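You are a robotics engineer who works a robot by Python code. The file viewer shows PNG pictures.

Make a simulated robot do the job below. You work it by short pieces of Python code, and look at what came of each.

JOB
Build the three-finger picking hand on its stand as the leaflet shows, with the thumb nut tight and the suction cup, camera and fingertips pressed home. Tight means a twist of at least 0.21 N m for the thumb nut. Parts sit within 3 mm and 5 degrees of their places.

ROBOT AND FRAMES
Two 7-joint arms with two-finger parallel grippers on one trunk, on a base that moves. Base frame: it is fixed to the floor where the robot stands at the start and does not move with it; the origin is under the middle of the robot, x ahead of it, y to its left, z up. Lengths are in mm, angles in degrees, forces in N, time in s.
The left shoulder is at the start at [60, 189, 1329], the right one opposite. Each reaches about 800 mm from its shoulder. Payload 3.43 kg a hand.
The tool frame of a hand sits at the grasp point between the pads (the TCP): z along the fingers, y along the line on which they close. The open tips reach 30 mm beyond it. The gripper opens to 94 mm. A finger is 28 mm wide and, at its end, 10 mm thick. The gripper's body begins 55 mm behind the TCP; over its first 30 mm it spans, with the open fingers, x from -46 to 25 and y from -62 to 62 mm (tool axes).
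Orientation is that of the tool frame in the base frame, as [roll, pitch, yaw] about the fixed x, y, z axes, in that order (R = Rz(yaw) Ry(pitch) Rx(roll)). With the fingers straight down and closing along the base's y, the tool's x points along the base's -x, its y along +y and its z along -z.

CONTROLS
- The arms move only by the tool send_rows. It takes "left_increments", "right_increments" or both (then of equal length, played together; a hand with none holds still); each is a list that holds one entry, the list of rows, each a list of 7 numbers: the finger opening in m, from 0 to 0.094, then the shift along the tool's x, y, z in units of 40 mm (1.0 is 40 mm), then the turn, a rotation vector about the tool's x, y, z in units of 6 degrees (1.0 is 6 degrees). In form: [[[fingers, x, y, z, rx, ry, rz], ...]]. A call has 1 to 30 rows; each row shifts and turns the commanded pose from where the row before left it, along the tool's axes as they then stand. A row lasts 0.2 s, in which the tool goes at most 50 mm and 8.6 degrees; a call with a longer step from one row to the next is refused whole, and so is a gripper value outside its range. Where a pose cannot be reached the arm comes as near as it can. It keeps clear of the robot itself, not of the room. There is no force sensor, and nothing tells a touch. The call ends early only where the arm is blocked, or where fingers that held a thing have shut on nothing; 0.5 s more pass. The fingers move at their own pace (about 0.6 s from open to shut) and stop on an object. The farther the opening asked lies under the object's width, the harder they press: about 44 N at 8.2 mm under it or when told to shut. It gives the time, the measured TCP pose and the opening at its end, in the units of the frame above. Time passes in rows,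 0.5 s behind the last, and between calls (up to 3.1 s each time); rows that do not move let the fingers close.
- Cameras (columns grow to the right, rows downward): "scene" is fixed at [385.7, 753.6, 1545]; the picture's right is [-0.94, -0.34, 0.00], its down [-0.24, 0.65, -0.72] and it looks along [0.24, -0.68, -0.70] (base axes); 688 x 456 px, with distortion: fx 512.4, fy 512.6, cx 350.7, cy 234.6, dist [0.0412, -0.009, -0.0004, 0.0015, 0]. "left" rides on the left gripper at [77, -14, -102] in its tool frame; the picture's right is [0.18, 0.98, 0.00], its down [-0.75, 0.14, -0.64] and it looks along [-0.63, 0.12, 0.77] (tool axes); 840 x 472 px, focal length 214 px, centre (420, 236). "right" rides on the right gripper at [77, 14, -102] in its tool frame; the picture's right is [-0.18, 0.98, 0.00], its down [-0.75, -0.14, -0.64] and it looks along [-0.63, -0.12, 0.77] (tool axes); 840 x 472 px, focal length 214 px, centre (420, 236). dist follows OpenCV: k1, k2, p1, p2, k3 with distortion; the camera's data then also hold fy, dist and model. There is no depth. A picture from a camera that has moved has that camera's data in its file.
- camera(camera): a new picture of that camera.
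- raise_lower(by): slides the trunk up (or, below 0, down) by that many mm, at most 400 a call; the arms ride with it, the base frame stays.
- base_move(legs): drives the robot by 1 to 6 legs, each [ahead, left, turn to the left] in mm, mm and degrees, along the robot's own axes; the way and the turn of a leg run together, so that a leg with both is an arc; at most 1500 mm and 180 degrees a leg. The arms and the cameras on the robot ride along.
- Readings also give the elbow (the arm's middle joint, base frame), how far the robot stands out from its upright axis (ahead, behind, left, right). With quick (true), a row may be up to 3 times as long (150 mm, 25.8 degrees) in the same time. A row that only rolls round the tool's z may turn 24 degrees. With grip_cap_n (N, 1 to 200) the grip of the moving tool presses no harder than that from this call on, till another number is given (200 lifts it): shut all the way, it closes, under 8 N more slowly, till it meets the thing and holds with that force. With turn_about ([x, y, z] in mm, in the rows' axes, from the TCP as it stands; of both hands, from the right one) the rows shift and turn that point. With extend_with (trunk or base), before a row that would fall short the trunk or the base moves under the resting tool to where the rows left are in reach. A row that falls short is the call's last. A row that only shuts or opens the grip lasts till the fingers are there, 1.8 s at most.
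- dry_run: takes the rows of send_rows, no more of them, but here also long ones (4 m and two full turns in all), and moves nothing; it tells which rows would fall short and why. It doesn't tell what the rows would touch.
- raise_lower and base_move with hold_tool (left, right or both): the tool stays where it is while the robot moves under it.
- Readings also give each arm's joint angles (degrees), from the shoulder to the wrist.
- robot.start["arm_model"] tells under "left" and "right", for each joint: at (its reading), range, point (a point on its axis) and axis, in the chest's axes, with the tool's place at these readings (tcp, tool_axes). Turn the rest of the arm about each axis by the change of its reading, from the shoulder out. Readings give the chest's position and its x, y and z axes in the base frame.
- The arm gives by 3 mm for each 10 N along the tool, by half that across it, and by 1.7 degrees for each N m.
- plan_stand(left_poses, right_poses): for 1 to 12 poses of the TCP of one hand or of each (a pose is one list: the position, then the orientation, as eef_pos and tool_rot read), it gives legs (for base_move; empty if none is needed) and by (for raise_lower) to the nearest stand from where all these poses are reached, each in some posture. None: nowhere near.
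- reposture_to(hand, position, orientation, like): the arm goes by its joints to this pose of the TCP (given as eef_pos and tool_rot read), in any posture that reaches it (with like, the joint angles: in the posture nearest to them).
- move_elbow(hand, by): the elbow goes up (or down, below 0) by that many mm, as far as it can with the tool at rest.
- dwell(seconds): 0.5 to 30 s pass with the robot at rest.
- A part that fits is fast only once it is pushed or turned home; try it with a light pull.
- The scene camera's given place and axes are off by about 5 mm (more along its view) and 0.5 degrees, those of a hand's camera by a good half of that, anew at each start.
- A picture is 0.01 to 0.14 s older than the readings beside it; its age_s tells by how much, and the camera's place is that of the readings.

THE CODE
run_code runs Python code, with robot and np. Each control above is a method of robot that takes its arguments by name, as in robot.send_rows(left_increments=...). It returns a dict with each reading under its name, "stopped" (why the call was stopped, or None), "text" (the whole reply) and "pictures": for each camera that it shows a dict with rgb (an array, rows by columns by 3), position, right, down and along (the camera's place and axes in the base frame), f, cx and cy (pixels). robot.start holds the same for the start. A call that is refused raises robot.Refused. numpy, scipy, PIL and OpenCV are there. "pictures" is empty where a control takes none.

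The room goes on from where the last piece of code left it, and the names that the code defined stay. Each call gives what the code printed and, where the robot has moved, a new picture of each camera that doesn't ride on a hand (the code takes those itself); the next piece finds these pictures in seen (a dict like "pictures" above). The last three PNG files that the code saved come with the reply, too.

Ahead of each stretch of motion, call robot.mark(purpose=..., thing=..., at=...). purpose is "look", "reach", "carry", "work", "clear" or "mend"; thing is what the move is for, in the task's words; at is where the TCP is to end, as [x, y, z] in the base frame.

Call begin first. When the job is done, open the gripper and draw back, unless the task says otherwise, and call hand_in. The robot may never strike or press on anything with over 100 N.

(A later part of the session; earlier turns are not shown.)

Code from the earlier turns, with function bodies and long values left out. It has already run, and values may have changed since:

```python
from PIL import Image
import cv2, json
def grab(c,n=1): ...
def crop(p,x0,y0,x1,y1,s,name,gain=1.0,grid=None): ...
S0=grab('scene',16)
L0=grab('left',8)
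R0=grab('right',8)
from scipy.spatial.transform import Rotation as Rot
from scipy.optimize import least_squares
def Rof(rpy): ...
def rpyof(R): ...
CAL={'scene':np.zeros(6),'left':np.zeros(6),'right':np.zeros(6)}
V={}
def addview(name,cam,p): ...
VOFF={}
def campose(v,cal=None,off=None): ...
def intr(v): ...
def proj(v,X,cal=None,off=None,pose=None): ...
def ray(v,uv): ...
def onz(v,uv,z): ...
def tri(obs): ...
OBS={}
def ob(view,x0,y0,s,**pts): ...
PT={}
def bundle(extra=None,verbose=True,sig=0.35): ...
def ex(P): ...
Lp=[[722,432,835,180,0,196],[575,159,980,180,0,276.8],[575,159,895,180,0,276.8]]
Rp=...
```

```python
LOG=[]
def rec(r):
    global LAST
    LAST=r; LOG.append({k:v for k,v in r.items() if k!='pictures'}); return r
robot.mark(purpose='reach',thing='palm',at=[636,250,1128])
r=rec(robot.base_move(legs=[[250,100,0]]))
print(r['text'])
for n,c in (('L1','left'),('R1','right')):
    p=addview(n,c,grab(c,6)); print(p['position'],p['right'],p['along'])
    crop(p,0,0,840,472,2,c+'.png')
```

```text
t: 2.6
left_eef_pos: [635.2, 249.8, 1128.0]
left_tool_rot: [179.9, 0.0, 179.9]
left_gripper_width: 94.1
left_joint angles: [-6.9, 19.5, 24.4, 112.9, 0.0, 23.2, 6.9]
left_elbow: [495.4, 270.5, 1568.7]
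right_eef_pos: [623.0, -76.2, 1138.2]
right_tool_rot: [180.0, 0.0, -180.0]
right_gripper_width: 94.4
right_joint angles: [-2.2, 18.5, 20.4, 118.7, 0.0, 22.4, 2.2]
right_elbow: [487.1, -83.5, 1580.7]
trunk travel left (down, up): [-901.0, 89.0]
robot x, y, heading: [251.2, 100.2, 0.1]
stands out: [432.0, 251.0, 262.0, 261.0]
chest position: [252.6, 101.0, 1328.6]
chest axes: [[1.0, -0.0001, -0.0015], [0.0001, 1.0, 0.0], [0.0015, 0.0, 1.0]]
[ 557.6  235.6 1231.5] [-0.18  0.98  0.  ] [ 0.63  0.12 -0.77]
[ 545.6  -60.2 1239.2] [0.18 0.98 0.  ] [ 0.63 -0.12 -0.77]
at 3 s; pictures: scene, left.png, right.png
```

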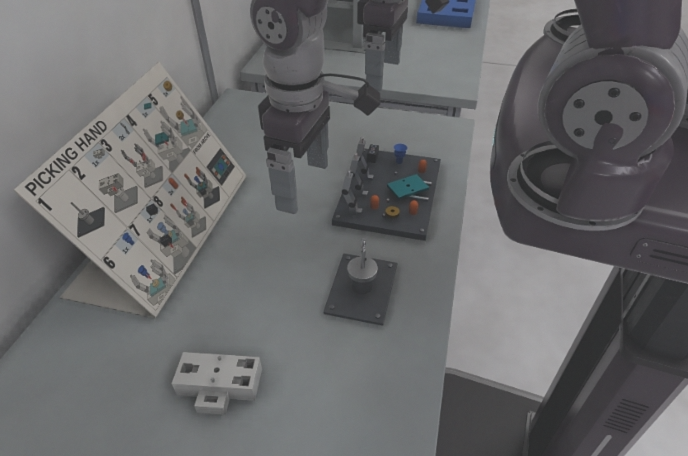

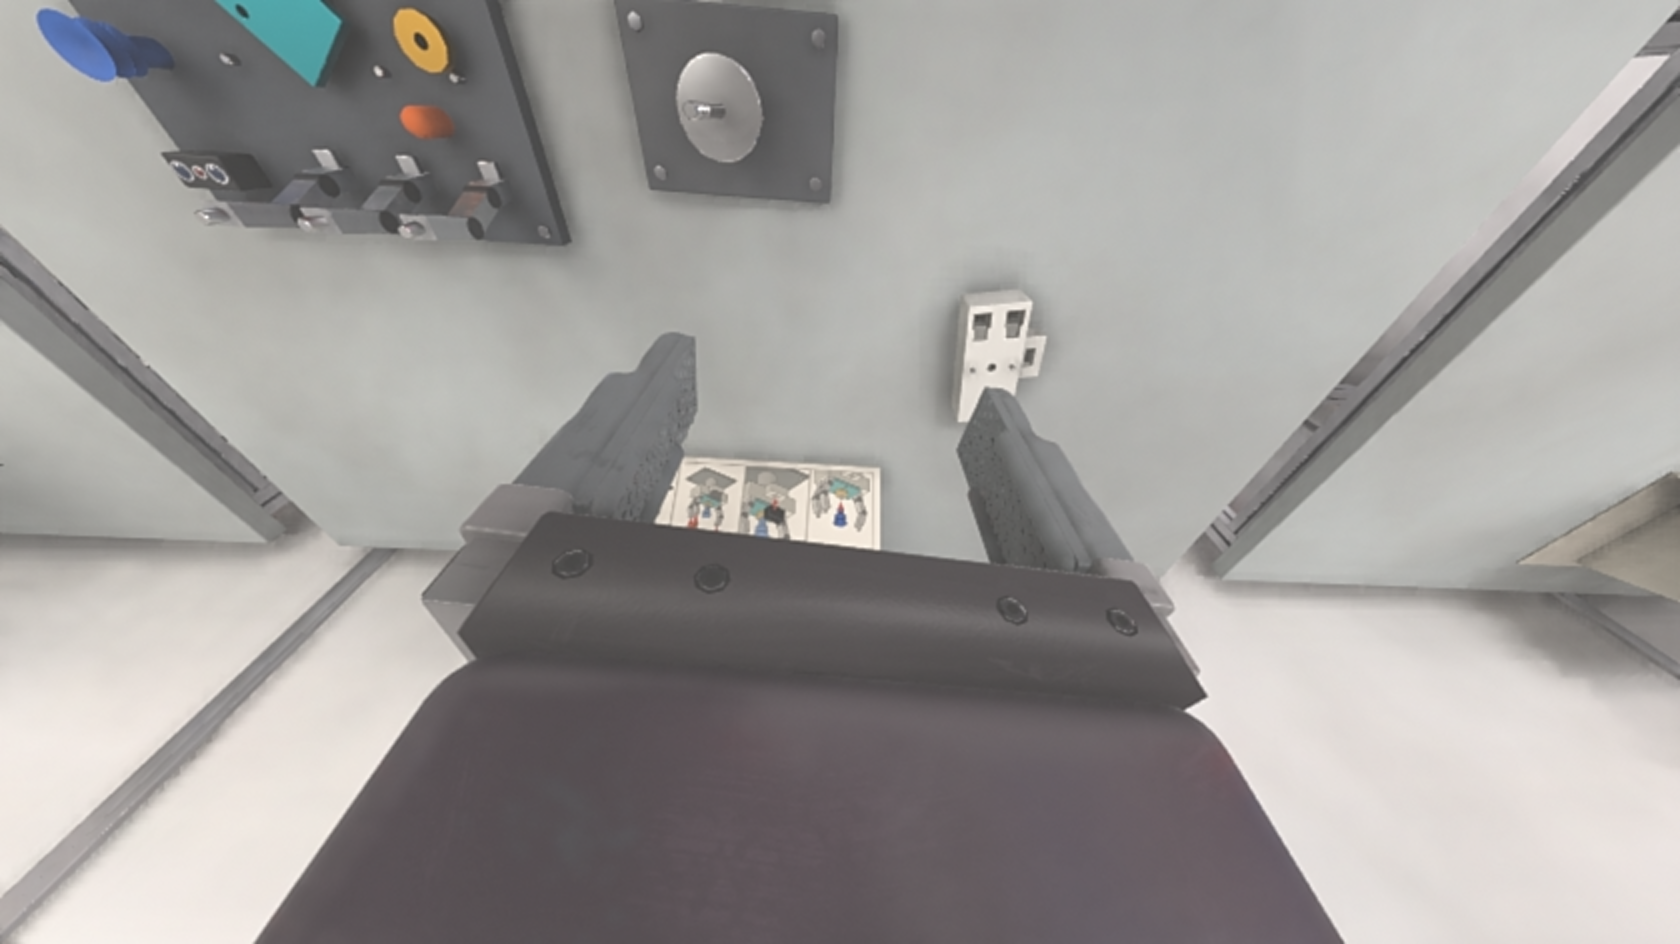

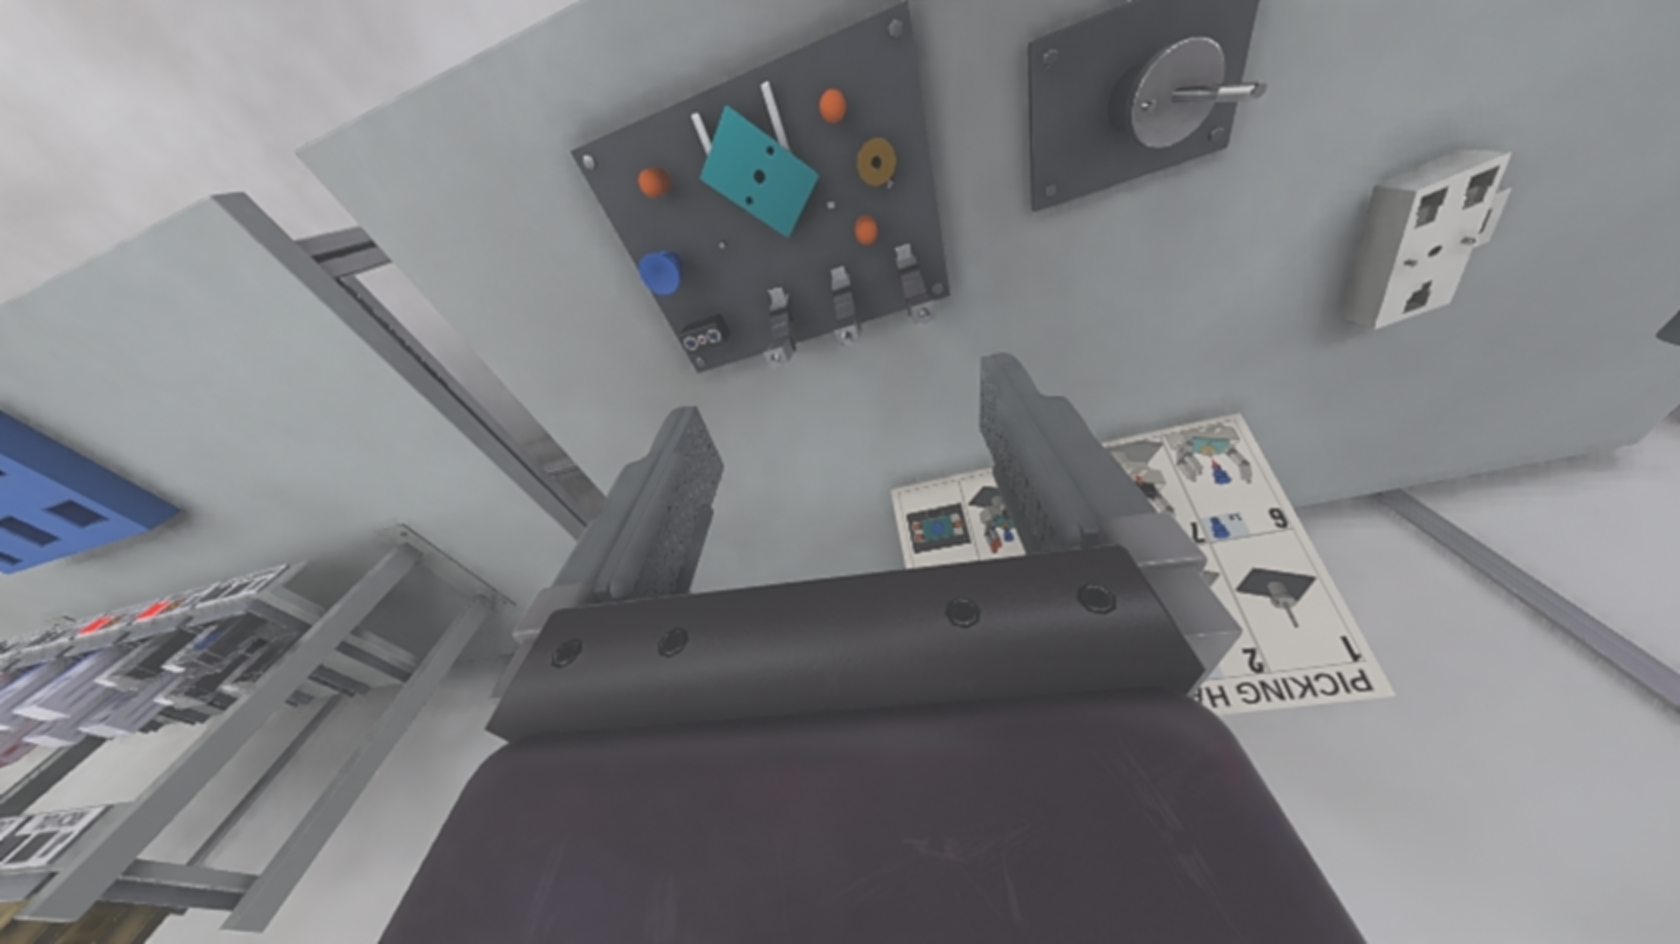

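```python
print(LAST['left_joint angles'],LAST['left_eef_pos'],LAST['left_tool_rot'])
crop(V['L1'],10,0,300,135,6,'a.png',1.15,10)
crop(V['R1'],280,0,485,195,7,'b.png',1.5,10)
crop(V['R1'],505,0,765,175,7,'c.png',1.4,10)
```

```text
[-6.9, 19.5, 24.4, 112.9, 0.0, 23.2, 6.9] [635.2, 249.8, 1128.0] [179.9, 0.0, 179.9]
at 3 s; pictures: a.png, b.png, c.png
```

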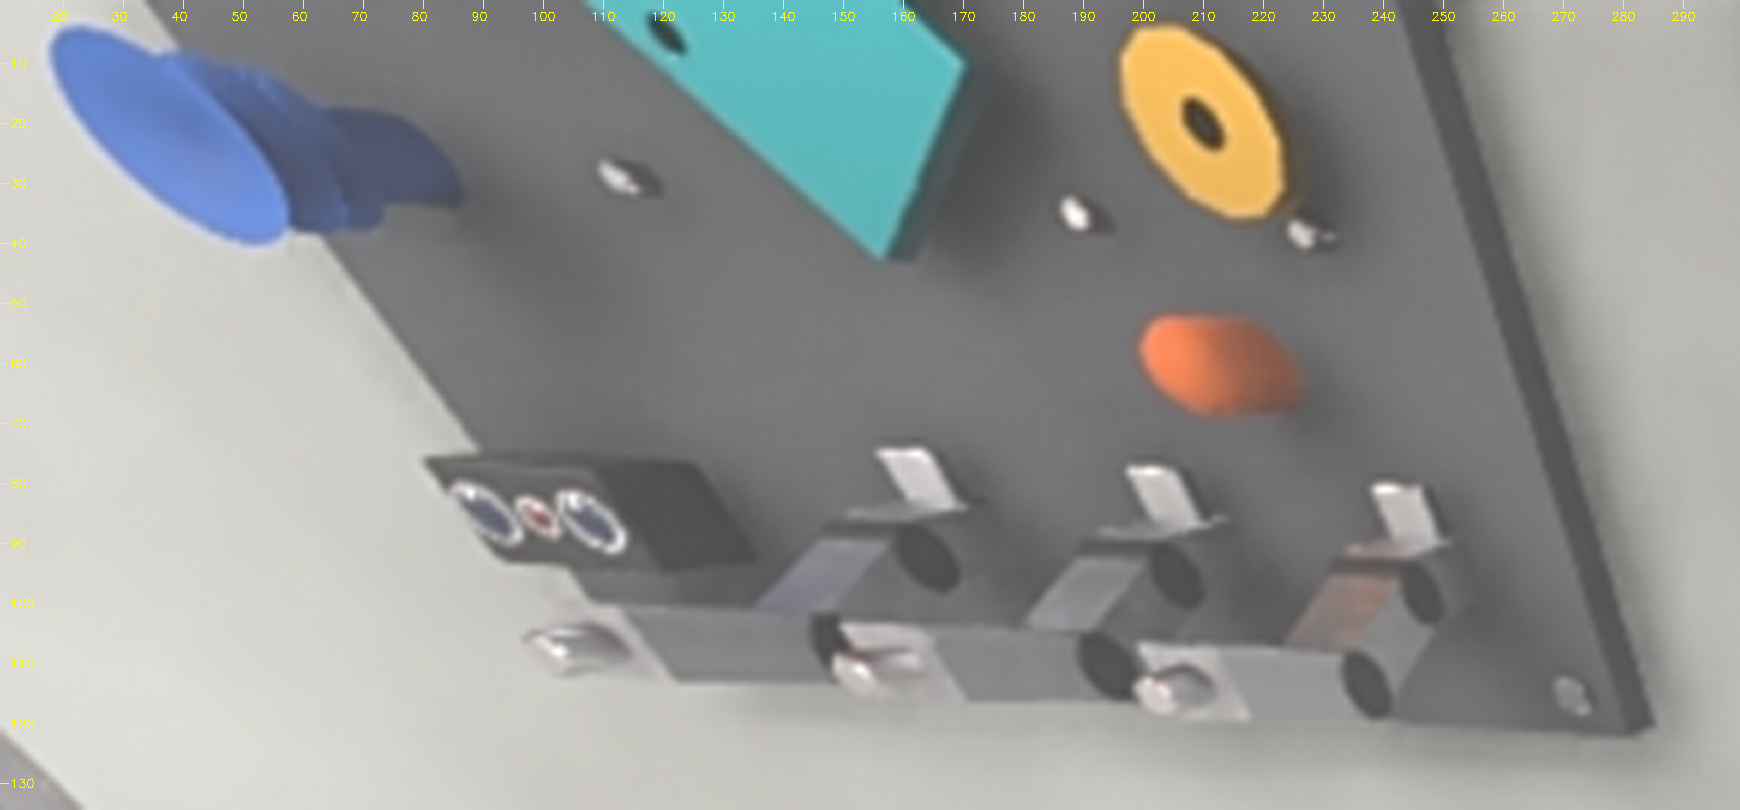

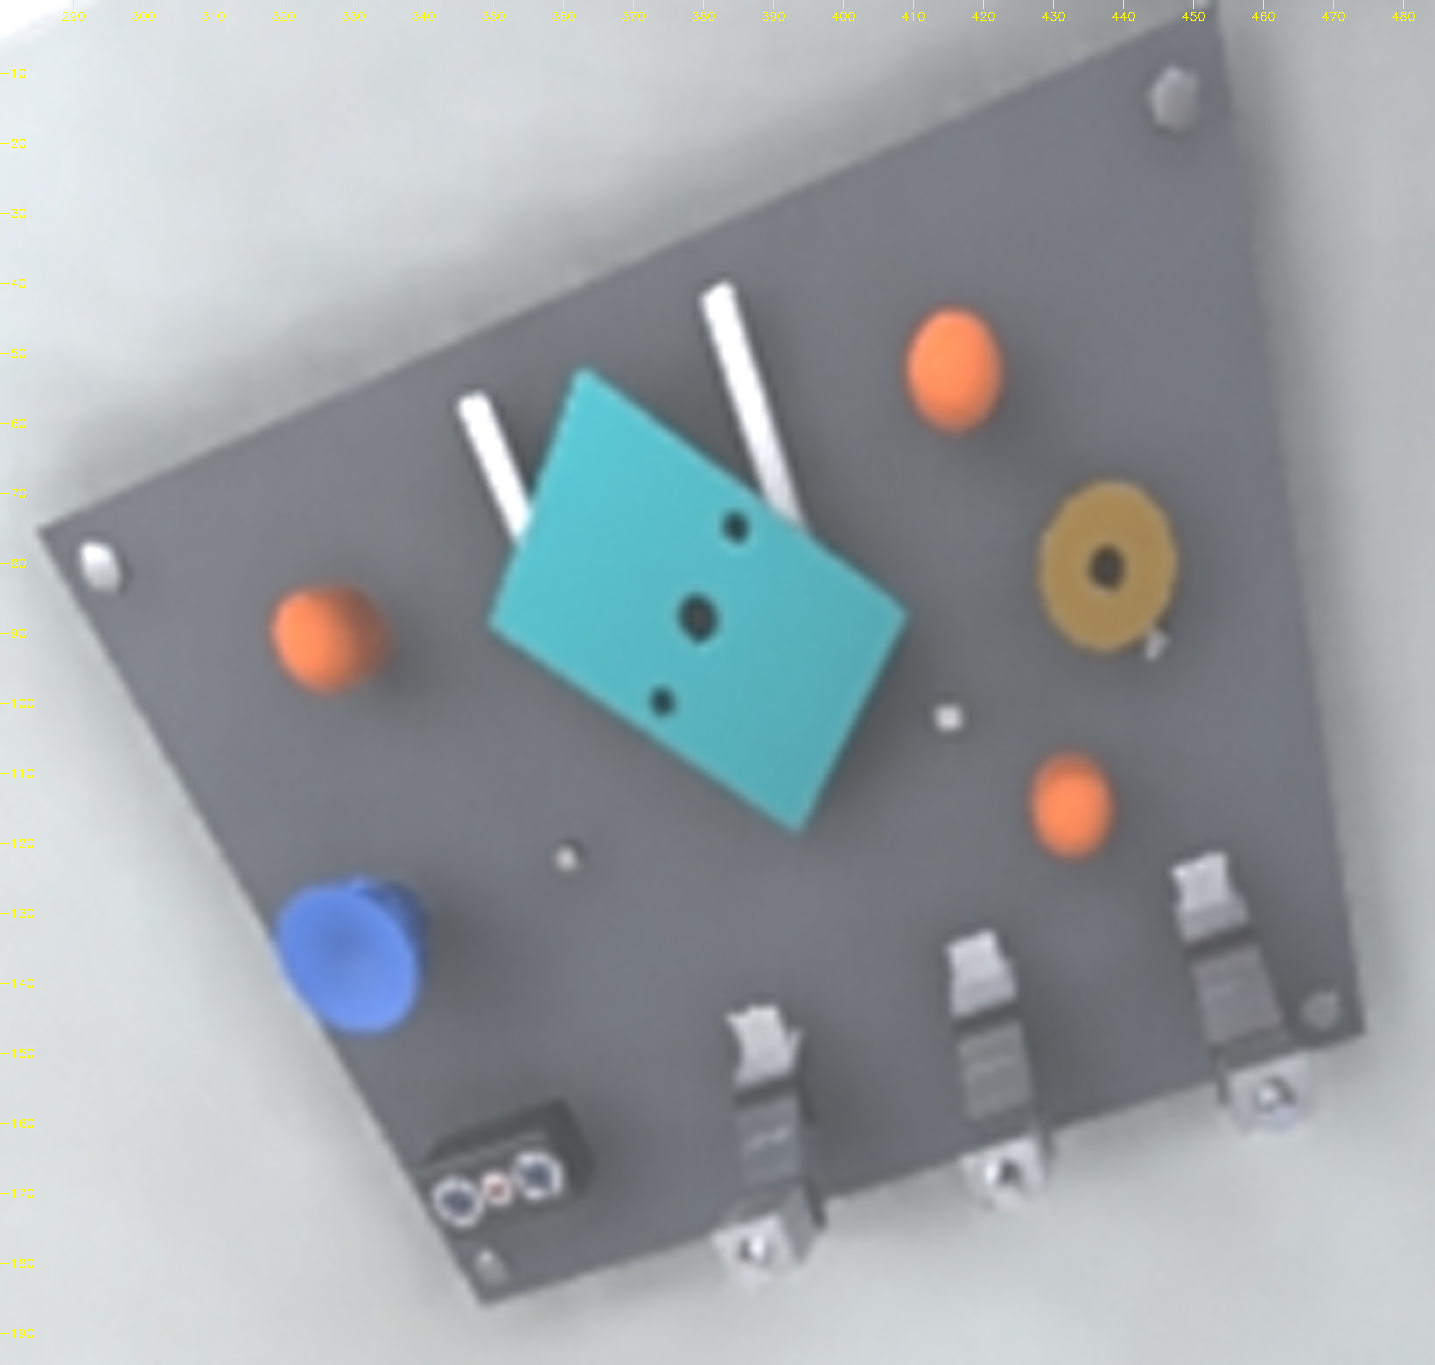

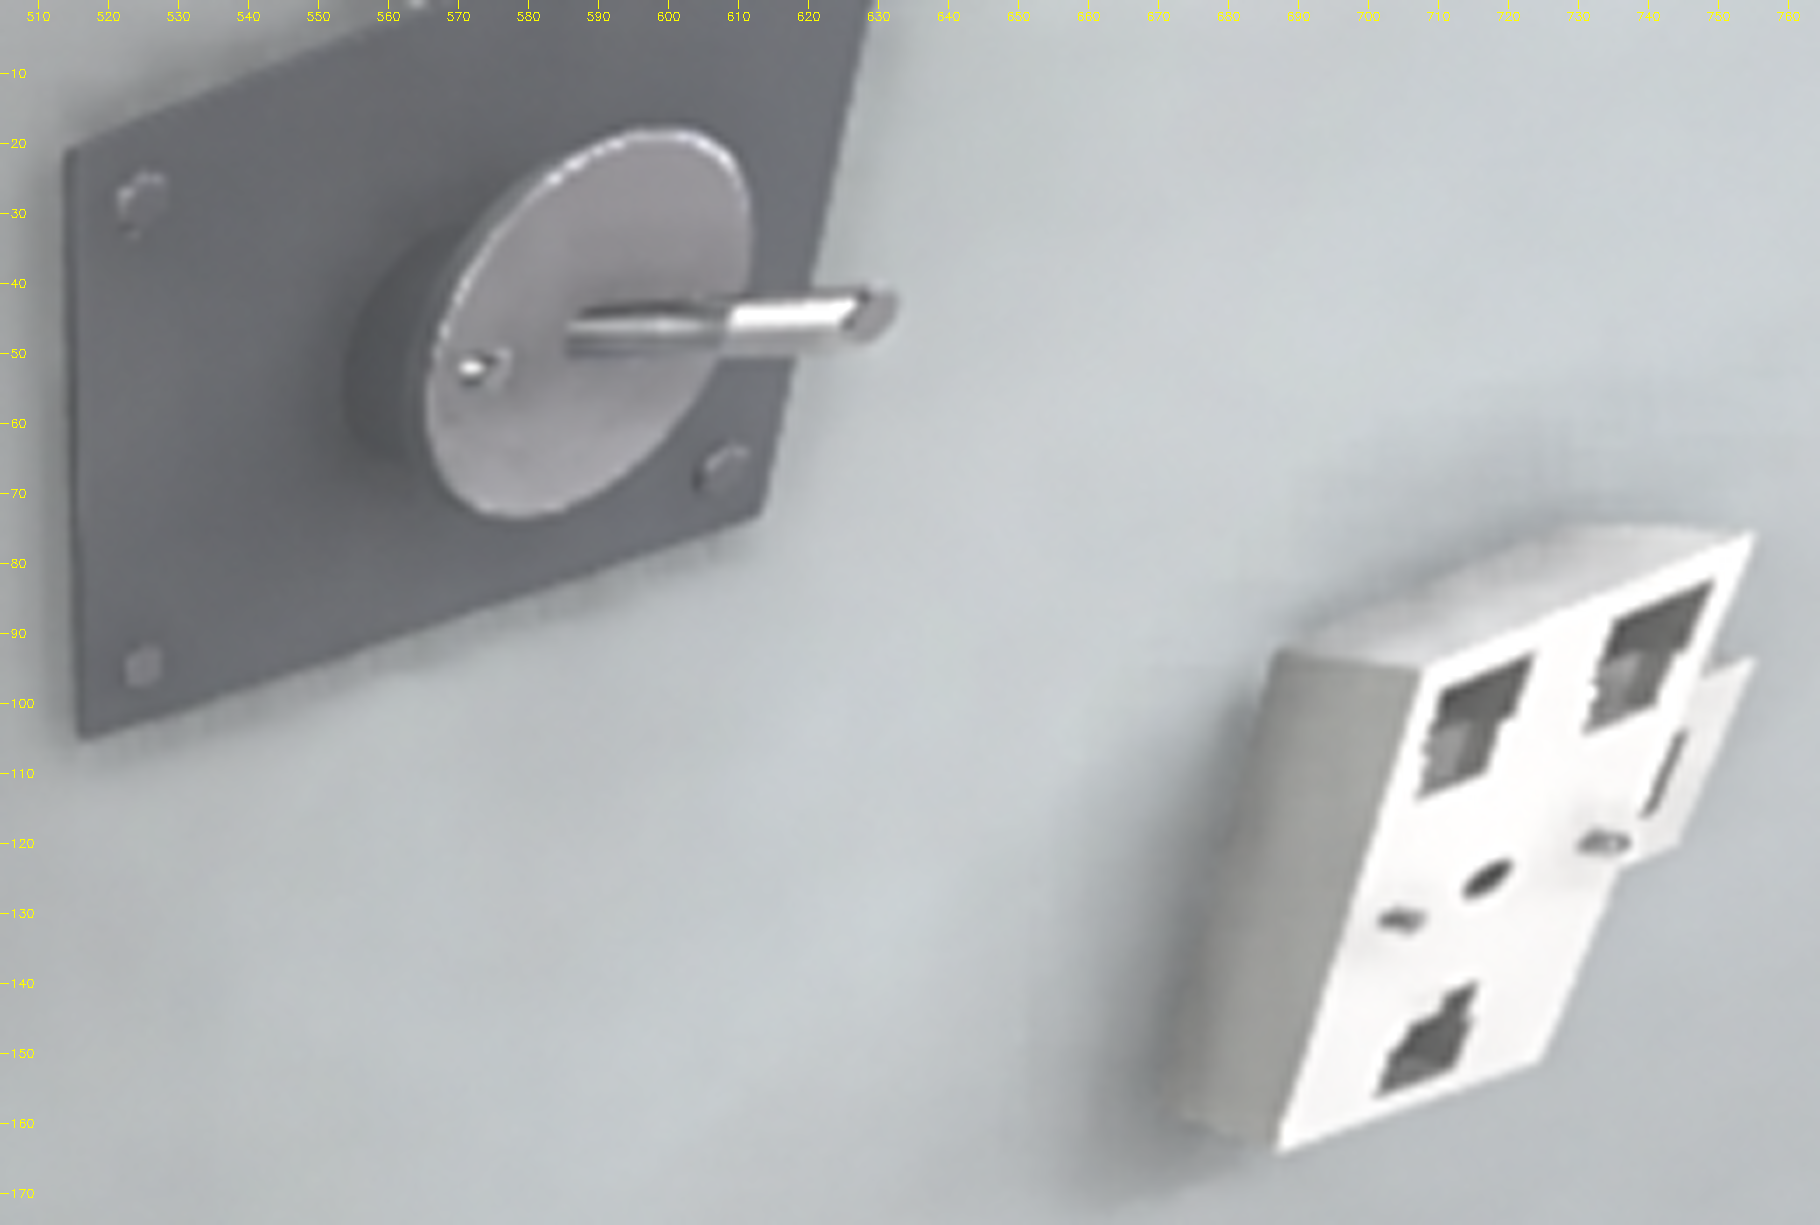

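```python
crop(V['L1'],300,0,430,110,9,'a.png',1.1,10)
crop(V['L1'],465,135,535,220,12,'b.png',1.0,10)
a=crop(V['L1'],325,222,450,282,10,None,1.0)
Image.fromarray(a[::-1,::-1]).save('c.png')
```

```text
at 3 s; pictures: a.png, b.png, c.png
```

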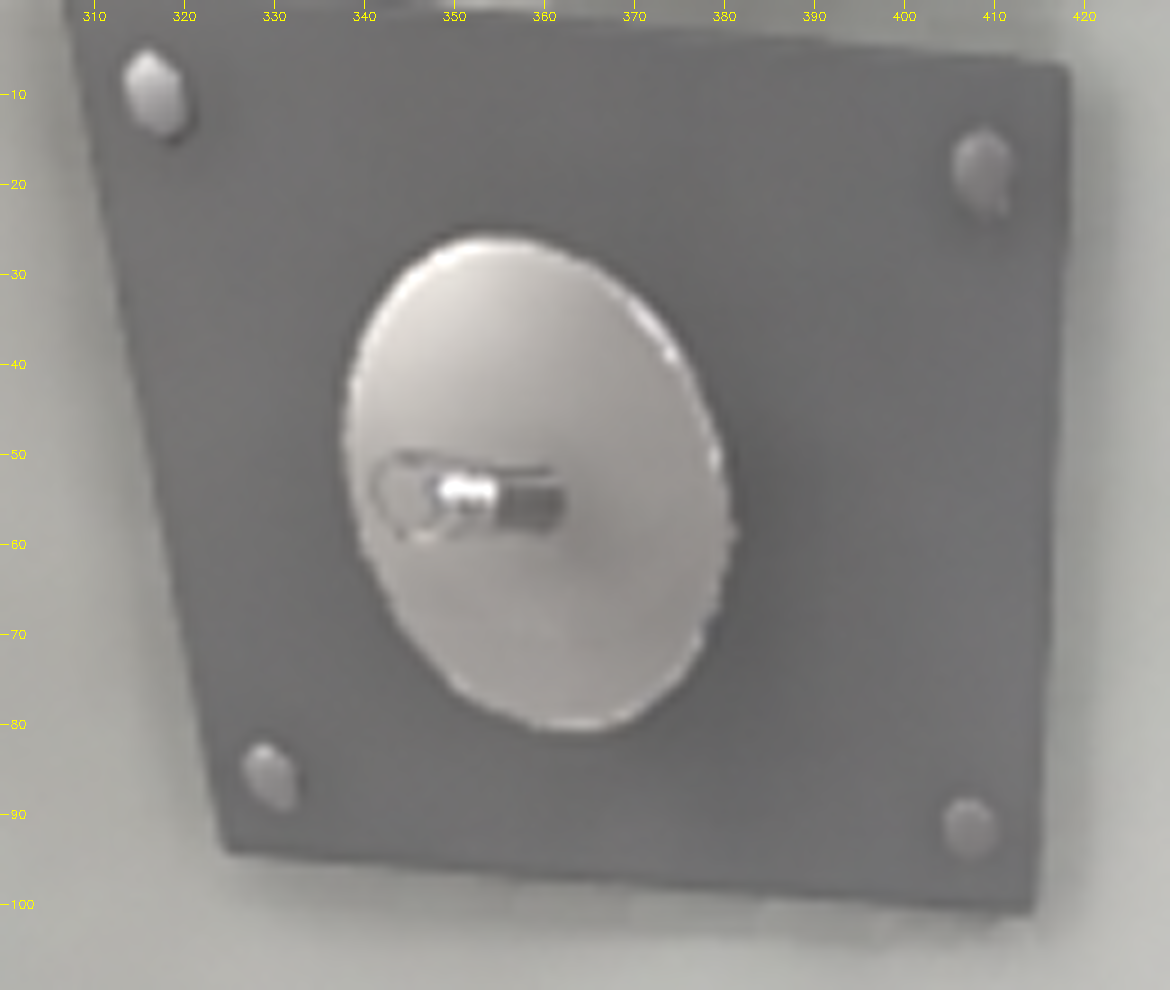

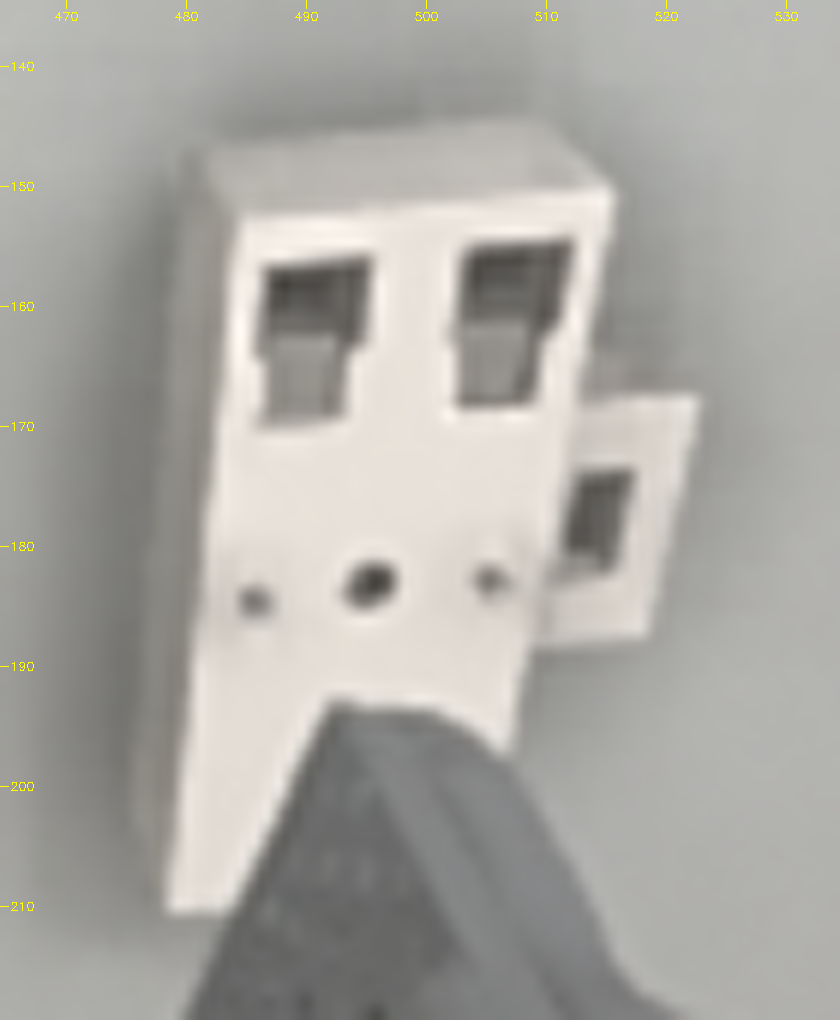

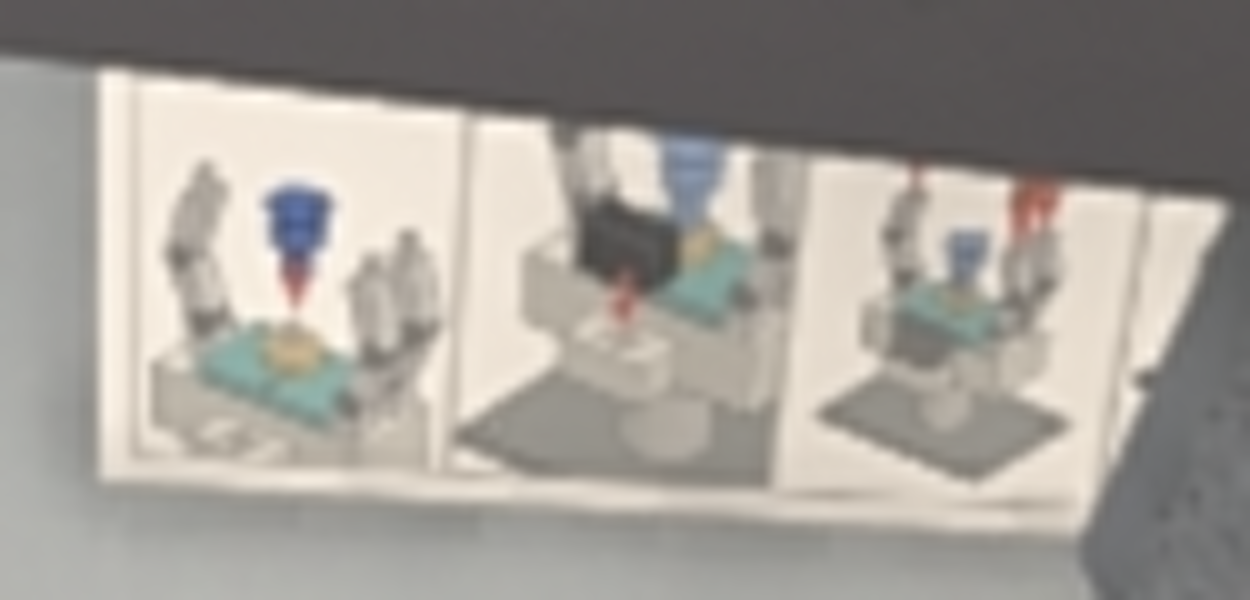

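```python
ob('L1',10,0,6,cB=(967,63),cC=(883,262),h2=(666,33),nut=(1203,123),p1=(618,177),p2=(1074,213),camtop=(538,517),Tpp=(1632,737),f1=(548,654),f2=(853,673),f3=(1157,694))
ob('R1',280,0,7,Tmm=(38,530),Tpm=(482,1306),Tpp=(1367,1032),cA=(581,367),cB=(909,612),cC=(798,833),cD=(487,625),h1=(735,526),h0=(698,618),h2=(662,701),nut=(1107,568),p1=(566,858),p2=(948,717),camtop=(496,1189),cup=(349,959),f1=(753,1252),f2=(1005,1178),f3=(1272,1102))
ob('R1',505,0,7,Bmm=(76,147),Bpm=(87,741),Bpp=(763,514),rod=(872,316),PB=(1423,668),PC=(1755,533),PD=(1541,1060),PA=(1277,1153),P0=(1488,878),K1=(1756,657),K2=(1677,845))
ob('L1',300,0,9,Bpm=(224,852),Bpp=(1035,914),Bmp=(1071,65),rod=(412,497))
ob('L1',465,135,12,PB=(238,216),PC=(615,188),PA=(166,912),P0=(371,584),K1=(700,397),K2=(647,636))
ob('S0',160,230,5,K1=(321,888),K2=(173,879))
ob('S0',320,125,9,nut=(654,772),f3=(266,421))
def bundle(extra=None,verbose=True,sig=0.35,vs=(.6,.07)):
    names=[k for k in OBS if len(OBS[k])>=2]
    views=sorted({v for k in names for v in OBS[k]})
    hv=[v for v in views if V[v]['cam']!='scene']
    x0=np.concatenate([CAL['scene'],CAL['left'],CAL['right']]+[VOFF.get(v,np.zeros(6)) for v in hv]+[tri(OBS[k])[0] for k in names])
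    n0=18+6*len(hv)
    idx={v:[i for i,k in enumerate(names) if v in OBS[k]] for v in views}
    uvs={v:np.array([OBS[names[i]][v] for i in idx[v]]) for v in views}
    def f(x):
        cal={'scene':x[:6],'left':x[6:12],'right':x[12:18]}
        off={v:x[18+6*i:24+6*i] for i,v in enumerate(hv)}
        X=x[n0:].reshape(-1,3)
        r=[((proj(v,X[idx[v]],cal,off)-uvs[v])/sig).ravel() for v in views]
        r.append(x[:6]/np.array([4,4,7,.4,.4,.4])); r.append(x[6:18]/np.tile([2,2,3,.25,.25,.25],2))
        r.append(x[18:n0]/np.tile([vs[0]]*3+[vs[1]]*3,len(hv)))
        if extra: r.append(np.array(extra(dict(zip(names,X)))))
        return np.concatenate(r)
    s=least_squares(f,x0,loss='soft_l1',f_scale=2.0)
    x=s.x
    CAL.update({'scene':x[:6],'left':x[6:12],'right':x[12:18]})
    VOFF.update({v:x[18+6*i:24+6*i] for i,v in enumerate(hv)})
    PT.update(dict(zip(names,x[n0:].reshape(-1,3))))
    sd=np.sqrt(np.diag(np.linalg.inv(s.jac.T@s.jac)))
    print(CAL); print('sd',sd[:18]); print({v:VOFF[v] for v in hv})
    if verbose:
        for i,k in enumerate(names):
            e={v:np.linalg.norm(proj(v,PT[k])-uv) for v,uv in OBS[k].items()}; w=max(e,key=e.get)
            print(k,PT[k],'sd',sd[n0+3*i:n0+3*i+3],len(e),w,round(e[w],1))
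bundle(ex)
```

```text
{'scene': array([ 4.64, -3.39, -0.13, -0.1 , -0.08, -0.44]), 'left': array([ 0.86,  0.2 ,  3.69, -0.32,  0.01, -0.07]), 'right': array([-0.19,  0.19, -0.78,  0.17, -0.02, -0.2 ])}
sd [2.73 2.6  3.14 0.14 0.14 0.14 1.54 1.49 2.26 0.14 0.13 0.13 1.58 1.53 2.27 0.14 0.12 0.12]
{'L0': array([ 0.1 , -0.02, -0.13,  0.01,  0.  ,  0.06]), 'L1': array([-0.02,  0.04,  0.26, -0.04,  0.  , -0.06]), 'R0': array([ 0.43,  0.03, -0.34,  0.01, -0.02, -0.01]), 'R1': array([-0.45, -0.01,  0.31, -0.  ,  0.01, -0.01])}
Tpp [691.85  18.58 818.99] sd [2.18 1.77 2.4 ] 4 S0 0.4
Tmp [494.85  -6.15 819.03] sd [2.04 1.78 2.4 ] 2 S0 0.2
Tmm [ 527.42 -273.73  819.  ] sd [2.16 2.08 2.41] 4 R0 0.7
cA [ 523.84 -140.47  835.  ] sd [2.06 1.79 2.35] 4 R1 0.3
cB [576.21 -83.13 835.01] sd [2.07 1.74 2.34] 5 S0 0.6
cC [ 614.57 -118.74  835.04] sd [2.11 1.8  2.35] 5 S0 0.6
cD [ 561.9  -176.25  835.04] sd [2.11 1.87 2.35] 4 L0 0.4
h1 [ 554.91 -117.04  835.05] sd [2.07 1.78 2.35] 4 R1 0.2
h0 [ 569.14 -129.88  835.06] sd [2.09 1.8  2.35] 4 R0 0.3
h2 [ 582.85 -142.71  835.03] sd [2.1  1.82 2.35] 5 L1 0.4
p1 [ 611.22 -179.28  824.13] sd [2.16 1.92 2.47] 5 R1 0.2
p2 [598.71 -78.94 826.28] sd [2.09 1.79 2.42] 4 L1 0.4
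cup [ 617.09 -227.52  860.93] sd [2.2  1.99 2.51] 4 R0 0.2
camtop [ 681.61 -220.15  845.75] sd [2.25 2.01 2.5 ] 5 R1 0.3
f1 [ 681.37 -138.81  925.94] sd [2.16 1.86 2.33] 4 R1 2.0
f2 [673.91 -79.99 925.21] sd [2.11 1.76 2.29] 4 R1 1.4
Bpm [637.49  92.52 809.95] sd [2.1  1.75 2.35] 5 R1 0.3
Bmm [529.54  79.49 809.96] sd [2.02 1.72 2.35] 4 R0 0.7
Bmp [511.73 226.48 809.97] sd [2.02 1.77 2.35] 4 L0 0.3
Bpp [619.38 239.88 809.99] sd [2.09 1.82 2.35] 5 L0 0.3
rod [574.47 160.22 932.98] sd [1.93 1.62 2.17] 5 R1 0.7
PA [790.39 410.79 838.47] sd [2.4  2.11 2.43] 4 R1 0.2
PB [671.27 376.7  838.4 ] sd [2.19 1.97 2.43] 4 L1 0.5
PC [656.17 430.14 838.43] sd [2.19 2.07 2.43] 4 R0 0.3
PD [774.9  464.08 838.47] sd [2.41 2.21 2.44] 3 R0 0.3
P0 [723.06 420.51 838.47] sd [2.28 2.08 2.43] 4 S0 0.3
Tpm [ 725.35 -250.38  819.05] sd [2.48 2.18 2.41] 3 L0 0.7
nut [576.68 -38.84 832.99] sd [2.05 1.77 2.45] 3 L1 0.2
f3 [667.28 -21.34 923.96] sd [2.06 1.71 2.29] 3 R1 0.6
K1 [686.81 465.35 824.89] sd [2.28 2.17 2.52] 3 L1 0.5
K2 [729.05 477.92 824.67] sd [2.35 2.21 2.53] 3 S0 0.1
at 3 s; pictures: none, as the robot has not moved
```

```python
from scipy.spatial.transform import Slerp
def down(yaw): return Rof([180,0,yaw])
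def meas(h,r=None):
    r=r or LAST
    return np.array(r[h+'_eef_pos'],float),Rof(r[h+'_tool_rot'])
CMD={h:list(meas(h))+[94.0] for h in ('left','right')}
def poses_to_rows(p,R,poses):
    rows=[]
    for q,Q,g in poses:
        d=R.T@(q-p); w=np.degrees(Rot.from_matrix(R.T@Q).as_rotvec())
        rows.append([float(np.clip(g,0,94))/1000]+[float(a) for a in d/40]+[float(a) for a in w/6]); p,R=q,Q
    return rows
def plan(start,wps,step=40.,astep=7.5,blend=25.,ease=True):
    # wps: list of (pos,R,opening); corners are rounded; returns poses, one a row
    pts=[tuple(start)]+[(np.array(w[0],float),w[1],w[2]) for w in wps]
    P=np.array([w[0] for w in pts]); G=np.array([w[2] for w in pts],float)
    RR=Rot.from_matrix(np.array([w[1] for w in pts]))
    L=[]
    for i in range(len(pts)-1):
        L.append(max(np.linalg.norm(P[i+1]-P[i])/step,np.degrees((RR[i].inv()*RR[i+1]).magnitude())/astep,1e-3))
    S=np.r_[0,np.cumsum(L)]; T=S[-1]; sl=Slerp(S,RR)
    def pos(s): return np.array([np.interp(s,S,P[:,k]) for k in range(3)])
    def bpos(s):
        for i in range(1,len(pts)-1):
            d0=np.linalg.norm(P[i]-P[i-1]); d1=np.linalg.norm(P[i+1]-P[i])
            a=L[i-1]*min(.5,blend/max(d0,1e-6)); b=L[i]*min(.5,blend/max(d1,1e-6))
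            if S[i]-a<s<S[i]+b:
                t=(s-S[i]+a)/(a+b); return (1-t)**2*pos(S[i]-a)+2*t*(1-t)*P[i]+t*t*pos(S[i]+b)
        return pos(s)
    n=1
    while True:
        w=np.ones(n)
        if ease and n>=3: w[0]=w[-1]=.5
        if ease and n>=5: w[0]=w[-1]=.35; w[1]=w[-2]=.75
        if w.sum()>=T: break
        n+=1
    ss=np.minimum(np.cumsum(w)/w.sum()*T,T)
    return [(bpos(s),sl(s).as_matrix(),np.interp(s,S,G)) for s in ss]
def send(ps,dry=False,**kw):
    # ps: {hand: poses}
    n=max(len(v) for v in ps.values()); r=None
    ps={h:list(v)+[v[-1]]*(n-len(v)) for h,v in ps.items()}
    for i in range(0,n,30):
        a={h+'_increments':[poses_to_rows(CMD[h][0],CMD[h][1],v[i:i+30])] for h,v in ps.items()}
        if dry: print(robot.dry_run(**a)['text']); return
        r=rec(robot.send_rows(**a,**kw))
        for h,v in ps.items():
            CMD[h]=list(v[i:i+30][-1]); p,R=meas(h)
            LOG[-1][h+'_cmd']=tuple(CMD[h])
            print(h,'rows',len(v[i:i+30]),'t',r['t'],'pos',p,'rot',r[h+'_tool_rot'],'w',r[h+'_gripper_width'],'| meas-cmd',p-CMD[h][0],np.degrees(Rot.from_matrix(R@CMD[h][1].T).as_rotvec()),'stopped',r['stopped'],'chest',r.get('chest position'))
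        if r['stopped']: print(r['text']); break
    return r
def move(h,wps,dry=False,step=40.,astep=7.5,blend=25.,tail=(),**kw):
    ps=plan(CMD[h],wps,step,astep,blend)+list(tail)
    return send({h:ps},dry,**kw)
def U(a): return np.array([np.cos(np.radians(a)),np.sin(np.radians(a)),0.])
Z=np.array([0,0,1.])
def shot(name,c,n=6):
    p=addview(name,c,grab(c,n)); p['read']=dict(LOG[-1]); p['cmd']={h:tuple(CMD[h]) for h in CMD}
    return p
gp=PT['P0']+12.6*U(106); gp[2]=839
move('left',[(gp+Z*120,down(196),94),(gp+Z*62,down(196),94)],dry=True)
robot.mark(purpose='reach',thing='palm',at=gp.tolist())
r=move('left',[(gp+Z*120,down(196),94),(gp+Z*62,down(196),94)])
print(r['text'])
p=shot('L2','left'); crop(p,0,0,840,472,2,'left.png'); print(p['position'])
shot('S2','scene');
```

```text
every row is in reach
left rows 10 t 5.6 pos [718.7 432.9 901.4] rot [-179.7, -0.2, -164.1] w 94.1 | meas-cmd [-0.89  0.28  0.4 ] [-0.34  0.11 -0.1 ] stopped None chest [252.4, 100.9, 1328.3]
t: 5.6
left_eef_pos: [718.7, 432.9, 901.4]
left_tool_rot: [-179.7, -0.2, -164.1]
left_gripper_width: 94.1
left_joint angles: [19.6, 68.9, 21.8, 69.1, 0.7, 20.2, -4.2]
left_elbow: [597.9, 391.6, 1350.4]
right_eef_pos: [623.6, -75.9, 1138.1]
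right_tool_rot: [180.0, 0.0, -180.0]
right_gripper_width: 94.4
right_joint angles: [-2.2, 18.5, 20.4, 118.8, 0.0, 22.3, 2.2]
right_elbow: [487.1, -83.5, 1580.7]
left joints allow a turn about the tool's z of: [170.0, -170.0]
trunk travel left (down, up): [-901.0, 89.0]
robot x, y, heading: [251.1, 100.2, 0.1]
stands out: [520.0, 252.0, 397.0, 261.0]
chest position: [252.4, 100.9, 1328.3]
chest axes: [[1.0, -0.0001, -0.002], [0.0001, 1.0, -0.0006], [0.002, 0.0006, 1.0]]
[ 649.5  399.7 1005.1]
at 6 s; pictures: scene, left.png
```

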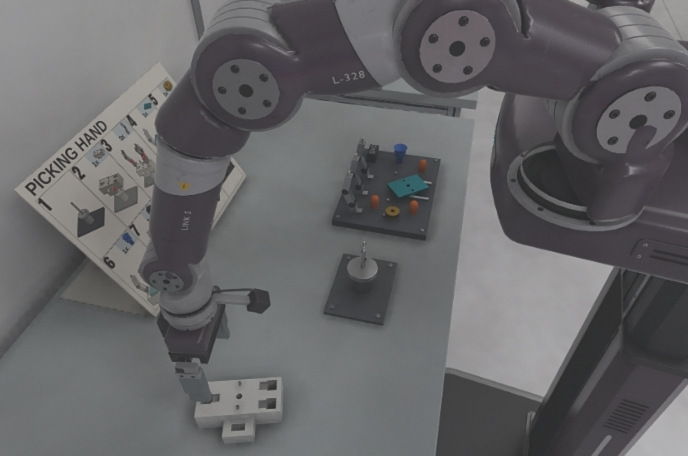

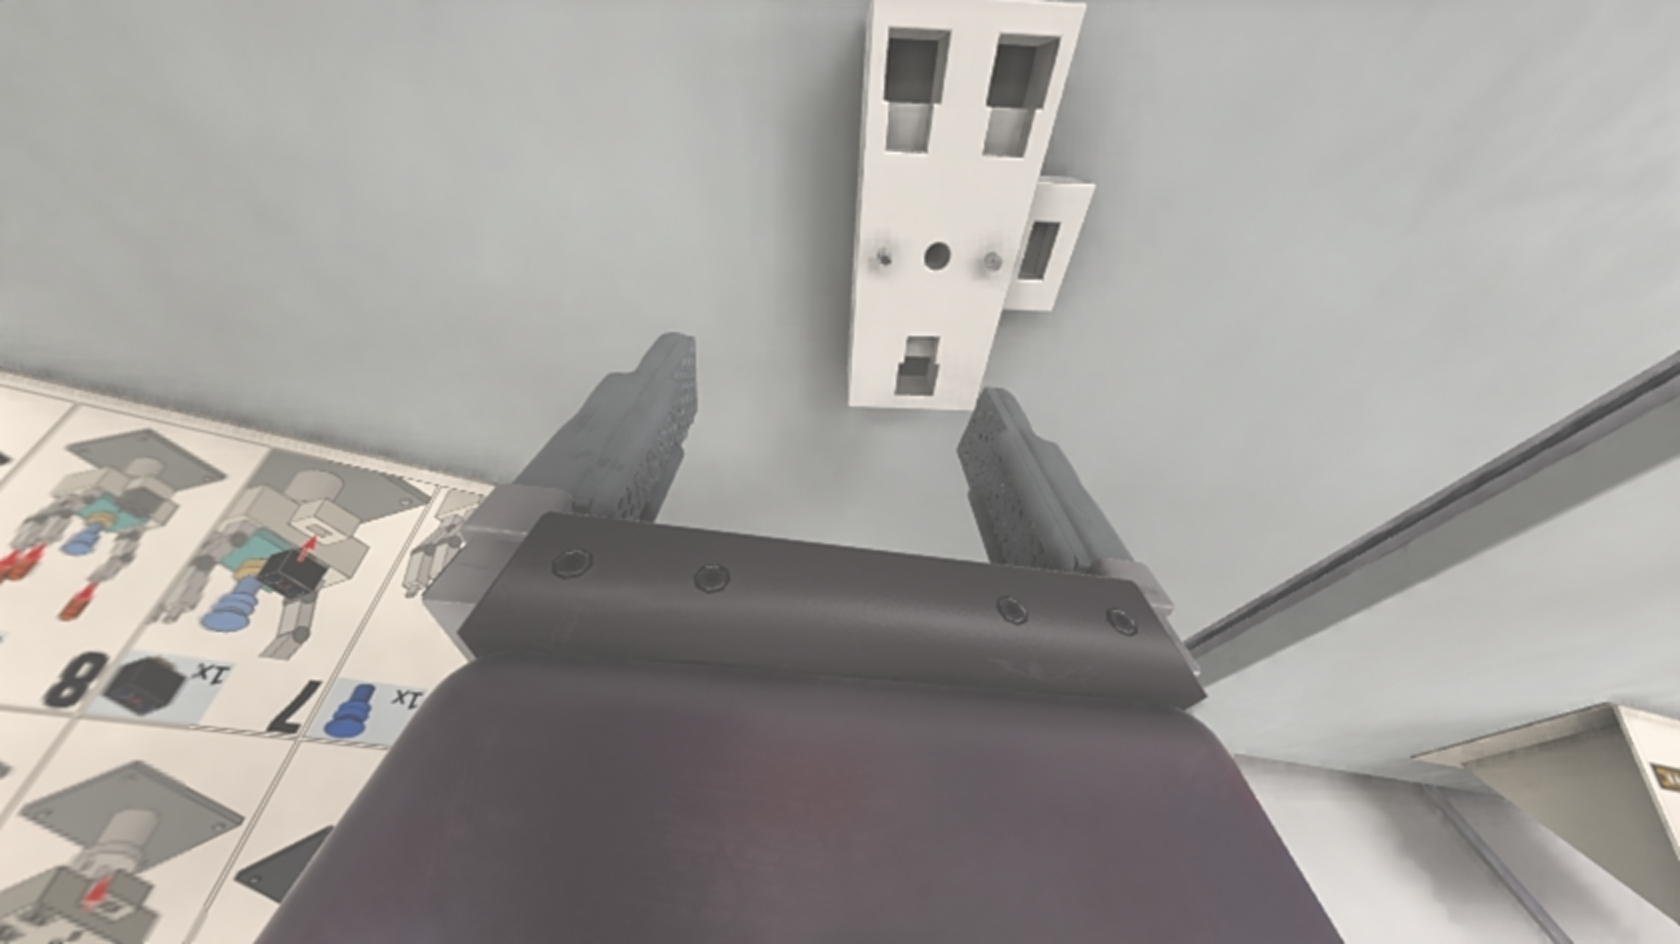

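```python
crop(V['L2'],410,0,560,215,6,'a.png',1.0,10)
crop(V['S2'],185,368,295,450,10,'b.png',1.5,10)
a=crop(V['L2'],0,200,240,380,6,None,1.0)
Image.fromarray(a[::-1,::-1]).save('c.png')
```

```text
at 6 s; pictures: a.png, b.png, c.png
```

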